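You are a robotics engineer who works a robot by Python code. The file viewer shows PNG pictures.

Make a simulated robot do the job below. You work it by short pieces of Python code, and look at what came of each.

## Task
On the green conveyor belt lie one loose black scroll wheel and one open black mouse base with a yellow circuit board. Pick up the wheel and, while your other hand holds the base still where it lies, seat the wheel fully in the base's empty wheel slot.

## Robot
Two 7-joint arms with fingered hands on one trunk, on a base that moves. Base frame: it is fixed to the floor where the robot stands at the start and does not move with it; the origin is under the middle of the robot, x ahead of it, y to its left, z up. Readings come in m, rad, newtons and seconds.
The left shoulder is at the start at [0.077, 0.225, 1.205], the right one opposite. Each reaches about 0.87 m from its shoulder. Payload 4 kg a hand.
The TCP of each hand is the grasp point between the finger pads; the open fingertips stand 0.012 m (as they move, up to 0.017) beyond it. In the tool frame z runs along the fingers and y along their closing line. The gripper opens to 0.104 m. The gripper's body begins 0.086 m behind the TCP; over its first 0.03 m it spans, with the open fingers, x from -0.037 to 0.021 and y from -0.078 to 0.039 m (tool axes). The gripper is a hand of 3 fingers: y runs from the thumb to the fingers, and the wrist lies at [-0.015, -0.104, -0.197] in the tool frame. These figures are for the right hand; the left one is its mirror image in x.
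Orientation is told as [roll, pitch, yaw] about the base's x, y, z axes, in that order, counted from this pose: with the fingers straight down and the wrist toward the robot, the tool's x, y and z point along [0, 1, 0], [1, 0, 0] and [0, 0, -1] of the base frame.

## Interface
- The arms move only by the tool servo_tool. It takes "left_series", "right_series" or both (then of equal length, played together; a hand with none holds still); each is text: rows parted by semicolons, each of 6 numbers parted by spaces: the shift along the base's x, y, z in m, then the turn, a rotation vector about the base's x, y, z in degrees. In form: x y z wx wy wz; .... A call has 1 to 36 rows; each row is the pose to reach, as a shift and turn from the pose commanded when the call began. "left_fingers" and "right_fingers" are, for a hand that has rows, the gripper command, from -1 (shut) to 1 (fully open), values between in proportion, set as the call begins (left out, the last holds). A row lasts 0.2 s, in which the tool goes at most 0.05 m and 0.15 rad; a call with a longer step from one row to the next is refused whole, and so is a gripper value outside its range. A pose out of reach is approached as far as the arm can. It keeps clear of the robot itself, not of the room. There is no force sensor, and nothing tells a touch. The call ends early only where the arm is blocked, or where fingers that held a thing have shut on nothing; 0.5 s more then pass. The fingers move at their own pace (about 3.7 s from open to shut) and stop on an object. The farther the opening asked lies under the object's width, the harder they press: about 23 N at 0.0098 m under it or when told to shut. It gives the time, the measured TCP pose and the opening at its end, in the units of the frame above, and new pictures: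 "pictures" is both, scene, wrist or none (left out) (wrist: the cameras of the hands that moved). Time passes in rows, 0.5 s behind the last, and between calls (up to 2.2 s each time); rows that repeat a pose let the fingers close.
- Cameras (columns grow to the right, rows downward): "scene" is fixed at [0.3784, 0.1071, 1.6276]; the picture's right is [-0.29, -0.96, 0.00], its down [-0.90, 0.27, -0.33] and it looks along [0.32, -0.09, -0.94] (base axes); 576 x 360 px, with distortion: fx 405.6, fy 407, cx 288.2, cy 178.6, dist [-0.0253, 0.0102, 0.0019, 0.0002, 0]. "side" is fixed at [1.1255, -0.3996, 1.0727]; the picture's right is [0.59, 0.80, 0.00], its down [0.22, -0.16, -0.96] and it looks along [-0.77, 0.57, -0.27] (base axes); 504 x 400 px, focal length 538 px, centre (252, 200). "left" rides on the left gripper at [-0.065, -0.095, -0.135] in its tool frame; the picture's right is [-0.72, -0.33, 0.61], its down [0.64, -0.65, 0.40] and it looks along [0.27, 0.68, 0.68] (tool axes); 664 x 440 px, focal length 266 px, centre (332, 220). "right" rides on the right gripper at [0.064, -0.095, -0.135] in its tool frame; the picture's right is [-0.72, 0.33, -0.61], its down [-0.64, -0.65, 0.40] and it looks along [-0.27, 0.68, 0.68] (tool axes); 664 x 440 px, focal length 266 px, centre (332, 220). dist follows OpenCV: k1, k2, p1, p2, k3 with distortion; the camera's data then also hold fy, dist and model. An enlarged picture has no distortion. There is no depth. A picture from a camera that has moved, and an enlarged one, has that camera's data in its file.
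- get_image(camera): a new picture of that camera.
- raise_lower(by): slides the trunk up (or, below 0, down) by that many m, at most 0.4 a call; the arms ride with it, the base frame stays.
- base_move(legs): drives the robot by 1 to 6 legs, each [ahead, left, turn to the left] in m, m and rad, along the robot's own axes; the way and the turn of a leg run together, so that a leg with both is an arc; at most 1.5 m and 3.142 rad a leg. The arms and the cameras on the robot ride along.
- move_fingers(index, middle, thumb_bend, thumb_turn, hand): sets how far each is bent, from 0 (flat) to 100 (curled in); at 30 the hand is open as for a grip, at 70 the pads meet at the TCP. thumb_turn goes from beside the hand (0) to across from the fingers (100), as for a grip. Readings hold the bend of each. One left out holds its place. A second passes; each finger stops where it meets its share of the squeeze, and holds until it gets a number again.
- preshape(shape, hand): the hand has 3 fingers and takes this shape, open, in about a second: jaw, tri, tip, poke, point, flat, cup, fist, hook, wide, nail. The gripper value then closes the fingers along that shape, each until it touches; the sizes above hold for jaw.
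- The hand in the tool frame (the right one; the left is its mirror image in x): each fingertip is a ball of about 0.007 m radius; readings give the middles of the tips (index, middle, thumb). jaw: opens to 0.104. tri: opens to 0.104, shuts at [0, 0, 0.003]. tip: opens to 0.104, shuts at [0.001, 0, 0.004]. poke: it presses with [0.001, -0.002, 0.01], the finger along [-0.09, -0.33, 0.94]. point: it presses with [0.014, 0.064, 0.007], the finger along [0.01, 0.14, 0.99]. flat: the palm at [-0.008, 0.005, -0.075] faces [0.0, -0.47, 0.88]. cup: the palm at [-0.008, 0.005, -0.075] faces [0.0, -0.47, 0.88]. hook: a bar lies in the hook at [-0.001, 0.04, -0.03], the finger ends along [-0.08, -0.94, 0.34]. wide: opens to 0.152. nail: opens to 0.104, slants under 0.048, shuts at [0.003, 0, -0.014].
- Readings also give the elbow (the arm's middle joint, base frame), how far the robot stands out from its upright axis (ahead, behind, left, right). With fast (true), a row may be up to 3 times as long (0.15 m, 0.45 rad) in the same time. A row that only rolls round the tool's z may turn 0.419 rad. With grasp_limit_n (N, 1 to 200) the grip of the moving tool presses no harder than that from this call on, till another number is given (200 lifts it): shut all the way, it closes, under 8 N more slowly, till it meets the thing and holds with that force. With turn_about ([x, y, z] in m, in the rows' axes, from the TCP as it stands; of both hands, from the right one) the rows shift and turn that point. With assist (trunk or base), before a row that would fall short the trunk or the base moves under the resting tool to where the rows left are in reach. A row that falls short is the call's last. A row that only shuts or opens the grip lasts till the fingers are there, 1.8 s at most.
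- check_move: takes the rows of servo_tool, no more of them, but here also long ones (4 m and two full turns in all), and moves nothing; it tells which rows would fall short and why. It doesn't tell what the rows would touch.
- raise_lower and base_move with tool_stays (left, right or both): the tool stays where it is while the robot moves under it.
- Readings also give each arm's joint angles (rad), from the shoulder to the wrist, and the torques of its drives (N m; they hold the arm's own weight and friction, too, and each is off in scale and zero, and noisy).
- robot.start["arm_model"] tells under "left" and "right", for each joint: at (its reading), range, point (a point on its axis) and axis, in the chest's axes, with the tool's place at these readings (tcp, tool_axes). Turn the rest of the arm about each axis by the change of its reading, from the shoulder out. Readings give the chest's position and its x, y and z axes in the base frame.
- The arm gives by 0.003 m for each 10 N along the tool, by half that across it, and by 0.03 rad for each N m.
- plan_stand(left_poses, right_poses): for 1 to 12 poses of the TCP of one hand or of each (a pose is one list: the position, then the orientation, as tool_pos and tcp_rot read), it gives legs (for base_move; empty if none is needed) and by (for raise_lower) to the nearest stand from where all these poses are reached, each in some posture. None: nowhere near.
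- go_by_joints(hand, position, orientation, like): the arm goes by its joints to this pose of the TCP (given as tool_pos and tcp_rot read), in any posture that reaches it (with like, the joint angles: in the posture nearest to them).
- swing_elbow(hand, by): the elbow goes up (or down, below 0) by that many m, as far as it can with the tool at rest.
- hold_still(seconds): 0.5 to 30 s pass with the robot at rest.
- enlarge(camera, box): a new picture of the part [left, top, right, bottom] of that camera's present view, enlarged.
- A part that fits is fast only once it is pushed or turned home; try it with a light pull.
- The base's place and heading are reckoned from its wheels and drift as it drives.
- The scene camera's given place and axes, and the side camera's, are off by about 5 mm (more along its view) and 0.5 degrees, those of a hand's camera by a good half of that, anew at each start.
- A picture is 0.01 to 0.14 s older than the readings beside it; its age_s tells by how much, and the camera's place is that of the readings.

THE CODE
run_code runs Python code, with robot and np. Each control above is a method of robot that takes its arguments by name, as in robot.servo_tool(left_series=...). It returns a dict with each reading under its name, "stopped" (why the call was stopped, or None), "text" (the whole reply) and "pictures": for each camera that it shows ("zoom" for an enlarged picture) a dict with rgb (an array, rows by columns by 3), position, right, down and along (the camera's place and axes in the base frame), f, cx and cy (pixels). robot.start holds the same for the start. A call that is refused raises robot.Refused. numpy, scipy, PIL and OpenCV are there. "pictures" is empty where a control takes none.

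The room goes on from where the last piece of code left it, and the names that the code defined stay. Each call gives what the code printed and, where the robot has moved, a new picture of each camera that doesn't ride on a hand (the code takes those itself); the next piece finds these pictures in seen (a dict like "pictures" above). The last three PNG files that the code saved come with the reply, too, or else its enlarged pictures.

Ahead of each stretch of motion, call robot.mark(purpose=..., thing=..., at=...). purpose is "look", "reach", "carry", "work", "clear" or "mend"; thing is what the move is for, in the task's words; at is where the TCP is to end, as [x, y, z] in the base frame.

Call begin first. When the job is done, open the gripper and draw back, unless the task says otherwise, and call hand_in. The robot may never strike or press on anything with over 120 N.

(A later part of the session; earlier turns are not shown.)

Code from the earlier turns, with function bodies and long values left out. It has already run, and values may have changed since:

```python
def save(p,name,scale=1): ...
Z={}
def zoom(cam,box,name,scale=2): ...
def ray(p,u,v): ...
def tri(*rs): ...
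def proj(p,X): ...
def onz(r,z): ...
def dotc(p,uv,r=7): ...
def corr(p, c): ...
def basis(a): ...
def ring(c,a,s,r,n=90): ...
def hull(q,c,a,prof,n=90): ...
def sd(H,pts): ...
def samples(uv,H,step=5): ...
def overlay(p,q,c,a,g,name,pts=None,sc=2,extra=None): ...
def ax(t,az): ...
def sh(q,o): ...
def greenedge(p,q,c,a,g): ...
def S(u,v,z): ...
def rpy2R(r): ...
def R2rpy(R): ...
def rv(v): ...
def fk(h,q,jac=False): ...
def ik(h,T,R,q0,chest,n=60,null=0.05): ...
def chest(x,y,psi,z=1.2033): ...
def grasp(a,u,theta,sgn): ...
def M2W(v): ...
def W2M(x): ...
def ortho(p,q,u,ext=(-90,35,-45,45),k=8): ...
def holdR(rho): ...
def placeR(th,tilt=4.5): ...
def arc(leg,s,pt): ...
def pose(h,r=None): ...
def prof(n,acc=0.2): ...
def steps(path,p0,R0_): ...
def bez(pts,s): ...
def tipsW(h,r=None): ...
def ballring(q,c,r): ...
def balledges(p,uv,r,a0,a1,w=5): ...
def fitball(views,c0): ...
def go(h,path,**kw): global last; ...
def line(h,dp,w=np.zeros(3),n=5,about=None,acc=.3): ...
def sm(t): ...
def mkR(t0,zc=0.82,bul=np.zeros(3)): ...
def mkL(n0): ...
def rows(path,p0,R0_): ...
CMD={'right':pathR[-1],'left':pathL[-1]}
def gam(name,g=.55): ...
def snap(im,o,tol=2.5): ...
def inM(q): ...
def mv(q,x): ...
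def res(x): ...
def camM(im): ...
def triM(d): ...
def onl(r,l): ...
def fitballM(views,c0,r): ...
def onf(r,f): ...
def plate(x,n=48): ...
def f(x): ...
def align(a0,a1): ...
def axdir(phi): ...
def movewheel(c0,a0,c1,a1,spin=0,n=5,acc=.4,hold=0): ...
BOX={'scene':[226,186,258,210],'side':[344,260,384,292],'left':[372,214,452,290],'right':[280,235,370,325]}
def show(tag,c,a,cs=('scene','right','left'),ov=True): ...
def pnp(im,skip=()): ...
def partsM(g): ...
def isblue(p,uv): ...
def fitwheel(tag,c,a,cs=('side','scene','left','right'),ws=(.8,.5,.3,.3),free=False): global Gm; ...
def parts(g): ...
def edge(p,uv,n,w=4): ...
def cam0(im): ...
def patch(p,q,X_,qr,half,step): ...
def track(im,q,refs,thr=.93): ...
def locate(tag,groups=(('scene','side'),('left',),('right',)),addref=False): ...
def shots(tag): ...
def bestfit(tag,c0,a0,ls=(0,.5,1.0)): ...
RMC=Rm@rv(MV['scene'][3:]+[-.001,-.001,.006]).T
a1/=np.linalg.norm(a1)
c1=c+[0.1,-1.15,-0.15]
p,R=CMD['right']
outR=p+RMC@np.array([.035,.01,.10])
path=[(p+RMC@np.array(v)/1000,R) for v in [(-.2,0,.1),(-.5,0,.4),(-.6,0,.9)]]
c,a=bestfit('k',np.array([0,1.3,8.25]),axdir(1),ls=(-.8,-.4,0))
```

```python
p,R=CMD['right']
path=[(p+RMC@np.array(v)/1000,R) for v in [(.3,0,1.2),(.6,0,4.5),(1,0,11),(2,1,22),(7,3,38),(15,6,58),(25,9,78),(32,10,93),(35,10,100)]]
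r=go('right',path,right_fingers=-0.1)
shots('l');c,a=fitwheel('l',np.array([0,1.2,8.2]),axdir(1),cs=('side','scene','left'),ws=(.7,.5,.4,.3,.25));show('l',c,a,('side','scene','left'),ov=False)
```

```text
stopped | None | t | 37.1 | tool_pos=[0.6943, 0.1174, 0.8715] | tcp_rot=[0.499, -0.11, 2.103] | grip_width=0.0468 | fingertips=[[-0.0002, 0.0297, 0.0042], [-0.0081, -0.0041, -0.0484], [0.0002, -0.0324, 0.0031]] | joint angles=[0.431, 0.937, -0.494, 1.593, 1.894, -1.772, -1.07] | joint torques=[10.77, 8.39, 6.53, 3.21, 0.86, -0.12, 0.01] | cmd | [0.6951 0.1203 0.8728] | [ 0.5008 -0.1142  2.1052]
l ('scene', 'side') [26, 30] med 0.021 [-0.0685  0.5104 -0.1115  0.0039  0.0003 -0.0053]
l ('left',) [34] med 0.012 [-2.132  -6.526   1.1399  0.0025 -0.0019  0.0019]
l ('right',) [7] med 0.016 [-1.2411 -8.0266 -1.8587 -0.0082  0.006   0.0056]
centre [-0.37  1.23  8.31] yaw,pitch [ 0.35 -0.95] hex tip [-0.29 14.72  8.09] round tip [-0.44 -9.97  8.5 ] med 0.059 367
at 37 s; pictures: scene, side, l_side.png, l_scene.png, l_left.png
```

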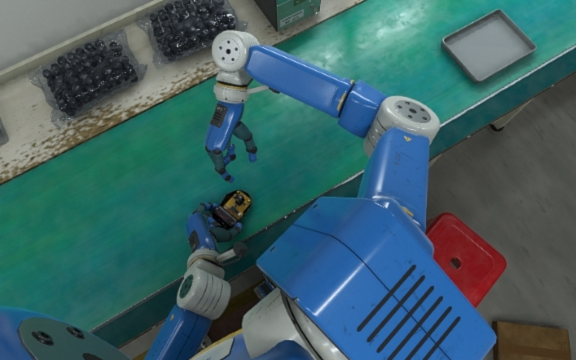

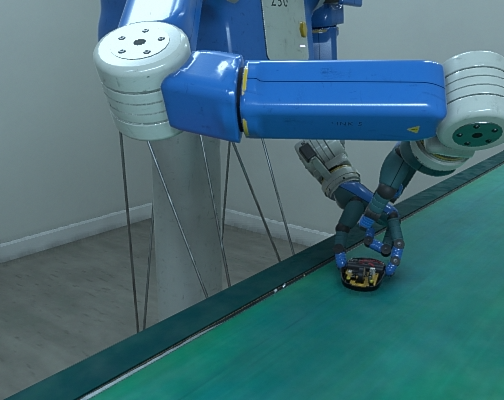

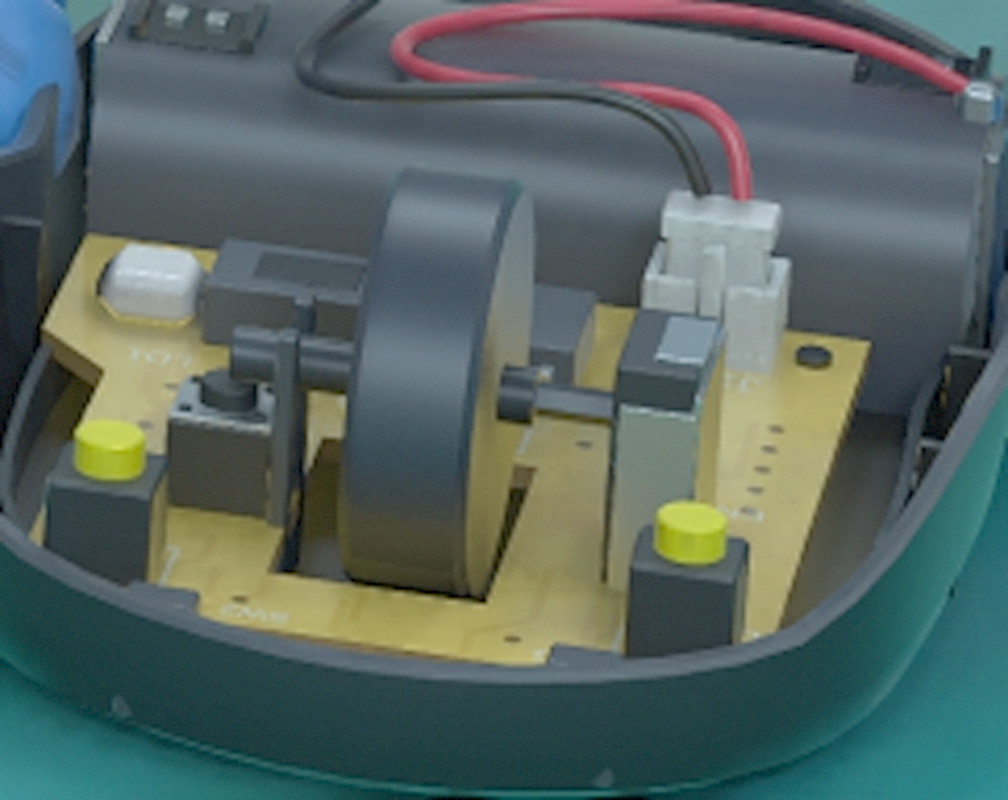

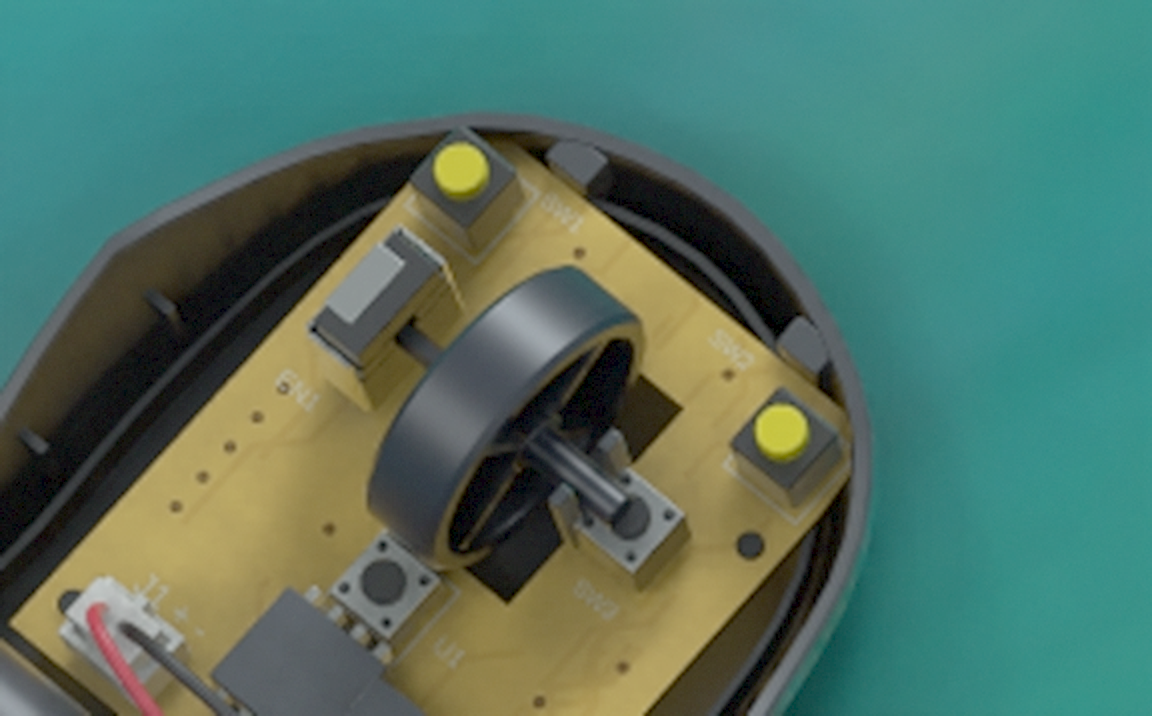

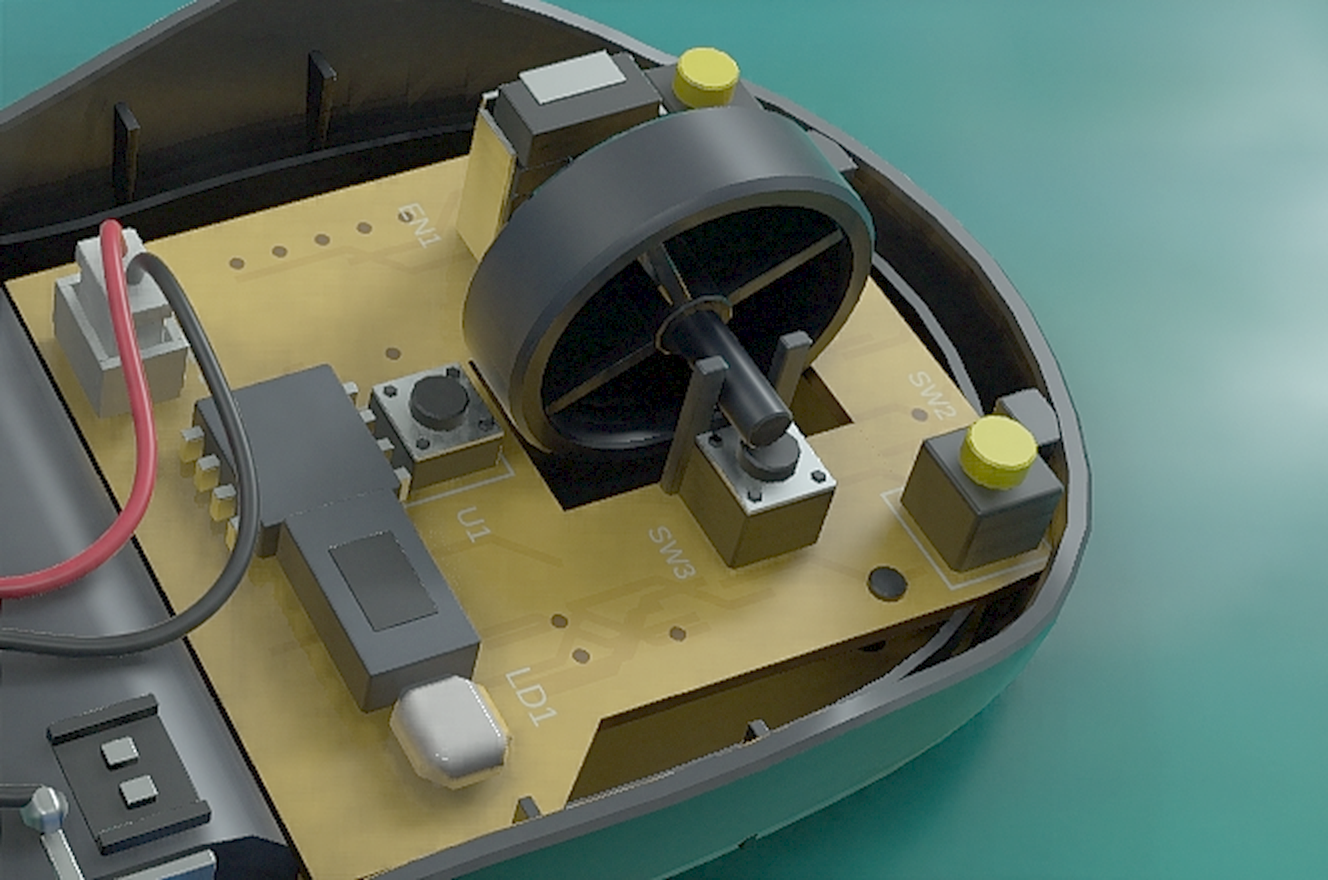

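```python
p,R=CMD['left'];outL=p-R[:,2]*.07+np.array([.02,.02,.03])
pathL=[(p,R)]*2+[(bez([p,p+[0,0,.01]-R[:,2]*.03,outL],s),R) for s in prof(8,.45)]
ck=robot.check_move(left_series=rows(pathL,p,R))['text'];print(ck)
if 'every row is in reach' in ck:
    robot.mark(purpose='clear',thing='mouse base',at=[float(v) for v in outL])
    r=go('left',pathL,left_fingers=1,right_series='; '.join(['0 0 0 0 0 0']*len(pathL)),right_fingers=1)
    for n in ('side','scene'): Z['m2_'+n]=robot.enlarge(camera=n,box=BOX[n])['pictures']['zoom']
    locate('m2',groups=(('scene','side'),));locate('m2',groups=(('scene','side'),))
    c,a=fitwheel('m2',c,a,cs=('side','scene'),ws=(.7,.5,.4,.3,.25));show('m2',c,a,('side','scene'))
    zoom('scene',[200,184,264,234],'end_scene')
```

```text
every row is in reach
left fingertips at the last pose, as now bent (base frame): [[0.663, 0.256, 0.843], [0.606, 0.275, 0.885], [0.604, 0.217, 0.843]]
stopped | None | t | 40.6 | tool_pos=[0.6345, 0.2403, 0.8454] | tcp_rot=[-0.696, 0.0, 0.583] | grip_width=0.1011 | fingertips=[[-0.0014, 0.0585, 0.002], [0.009, -0.0041, -0.0466], [0.0001, -0.0589, 0.0008]] | joint angles=[0.082, 0.232, -1.04, 2.142, -0.344, -1.229, 1.595] | joint torques=[3.97, -4.3, 2.41, 8.17, -0.23, 0.71, -0.06] | cmd | [0.6338 0.2391 0.8462] | [-0.6981  0.      0.5869]
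m2 ('scene', 'side') [26, 31] med 0.02 [-0.1011  0.6556 -0.0387  0.0007  0.0004 -0.0034]
m2 ('scene', 'side') [26, 31] med 0.02 [-0.1006  0.6547 -0.0375  0.0008  0.0003 -0.0033]
centre [-0.62  1.16  8.22] yaw,pitch [ 1.68 -0.16] hex tip [-0.23 14.65  8.19] round tip [ -0.95 -10.03   8.25] med 0.062 166
end_scene (358, 576, 3) 2911.5 691.7 -38.3
at 41 s; pictures: scene, side, m2_side.png, m2_scene.png, end_scene.png
```

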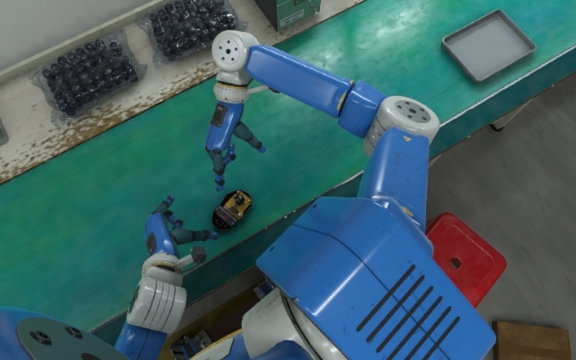

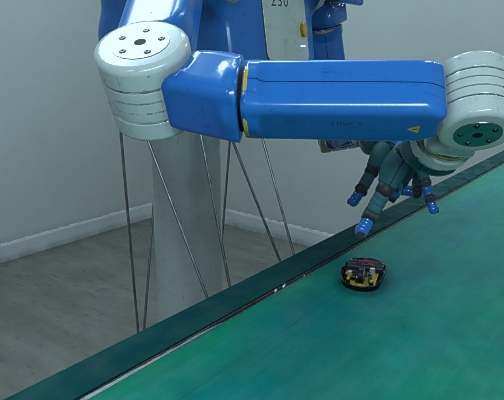

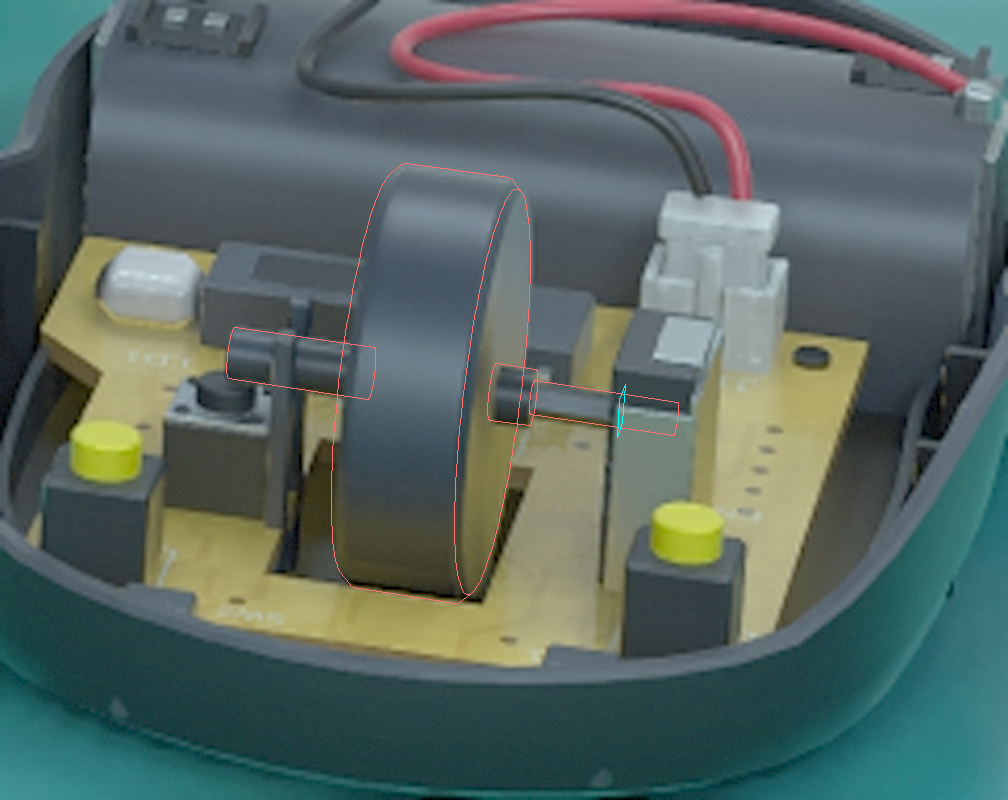

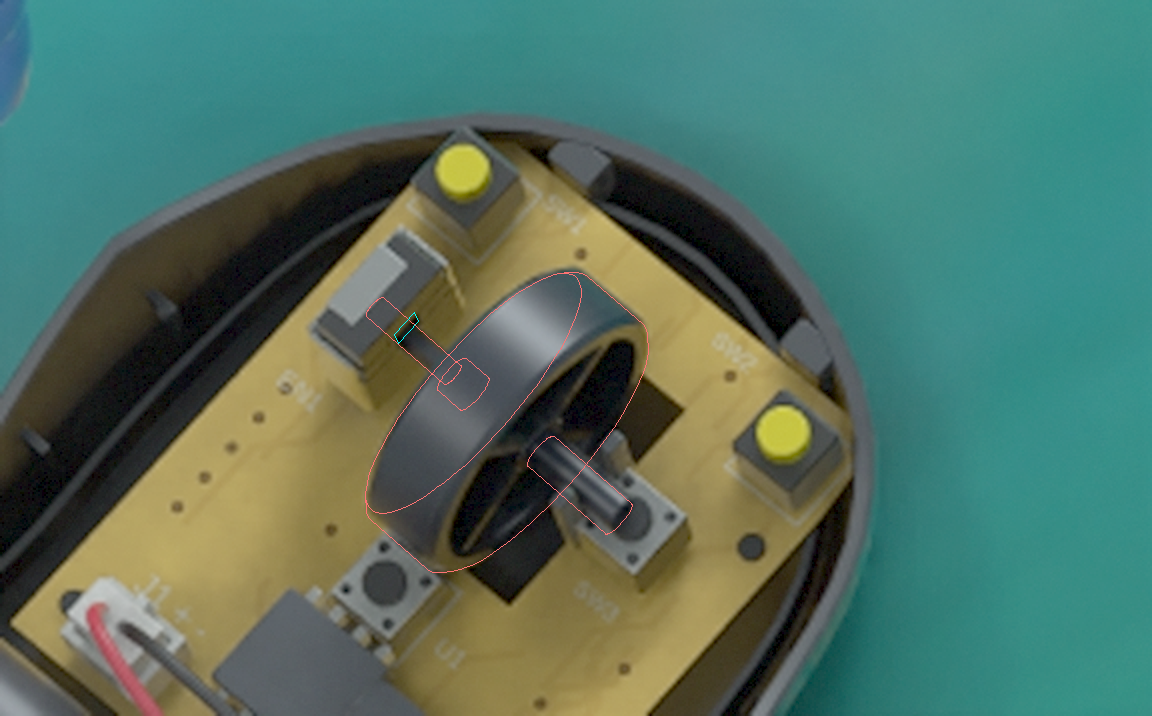

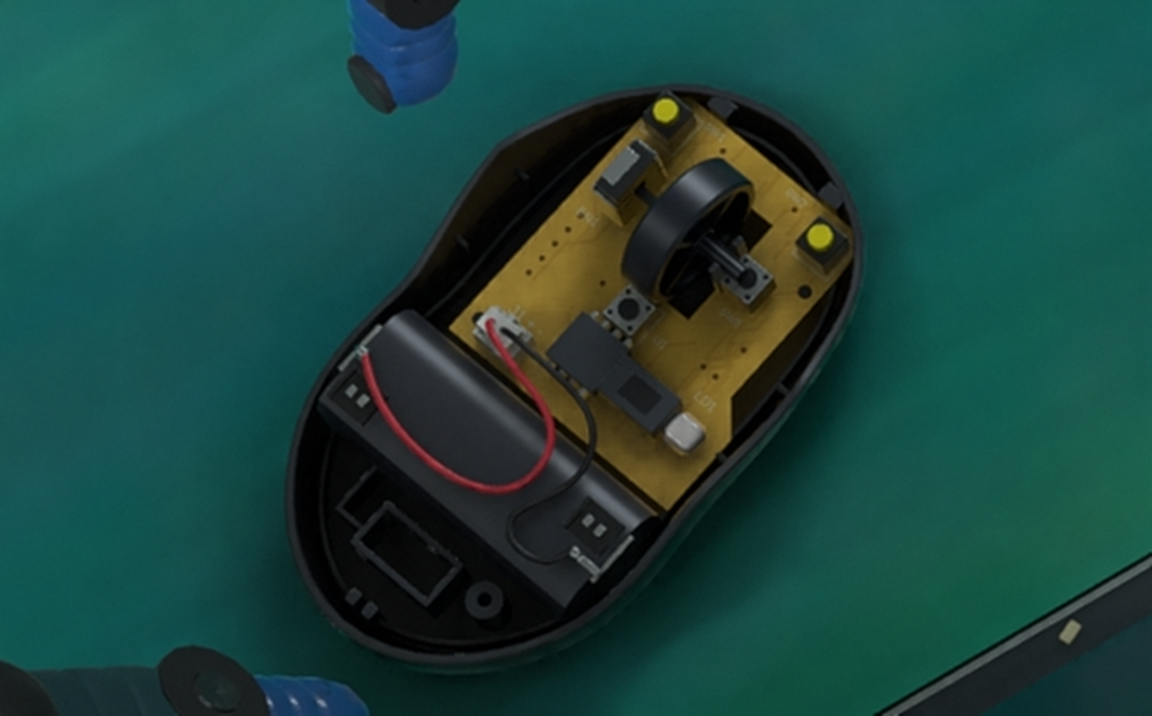

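Request:
hand_in()

```text
Handed in.
```

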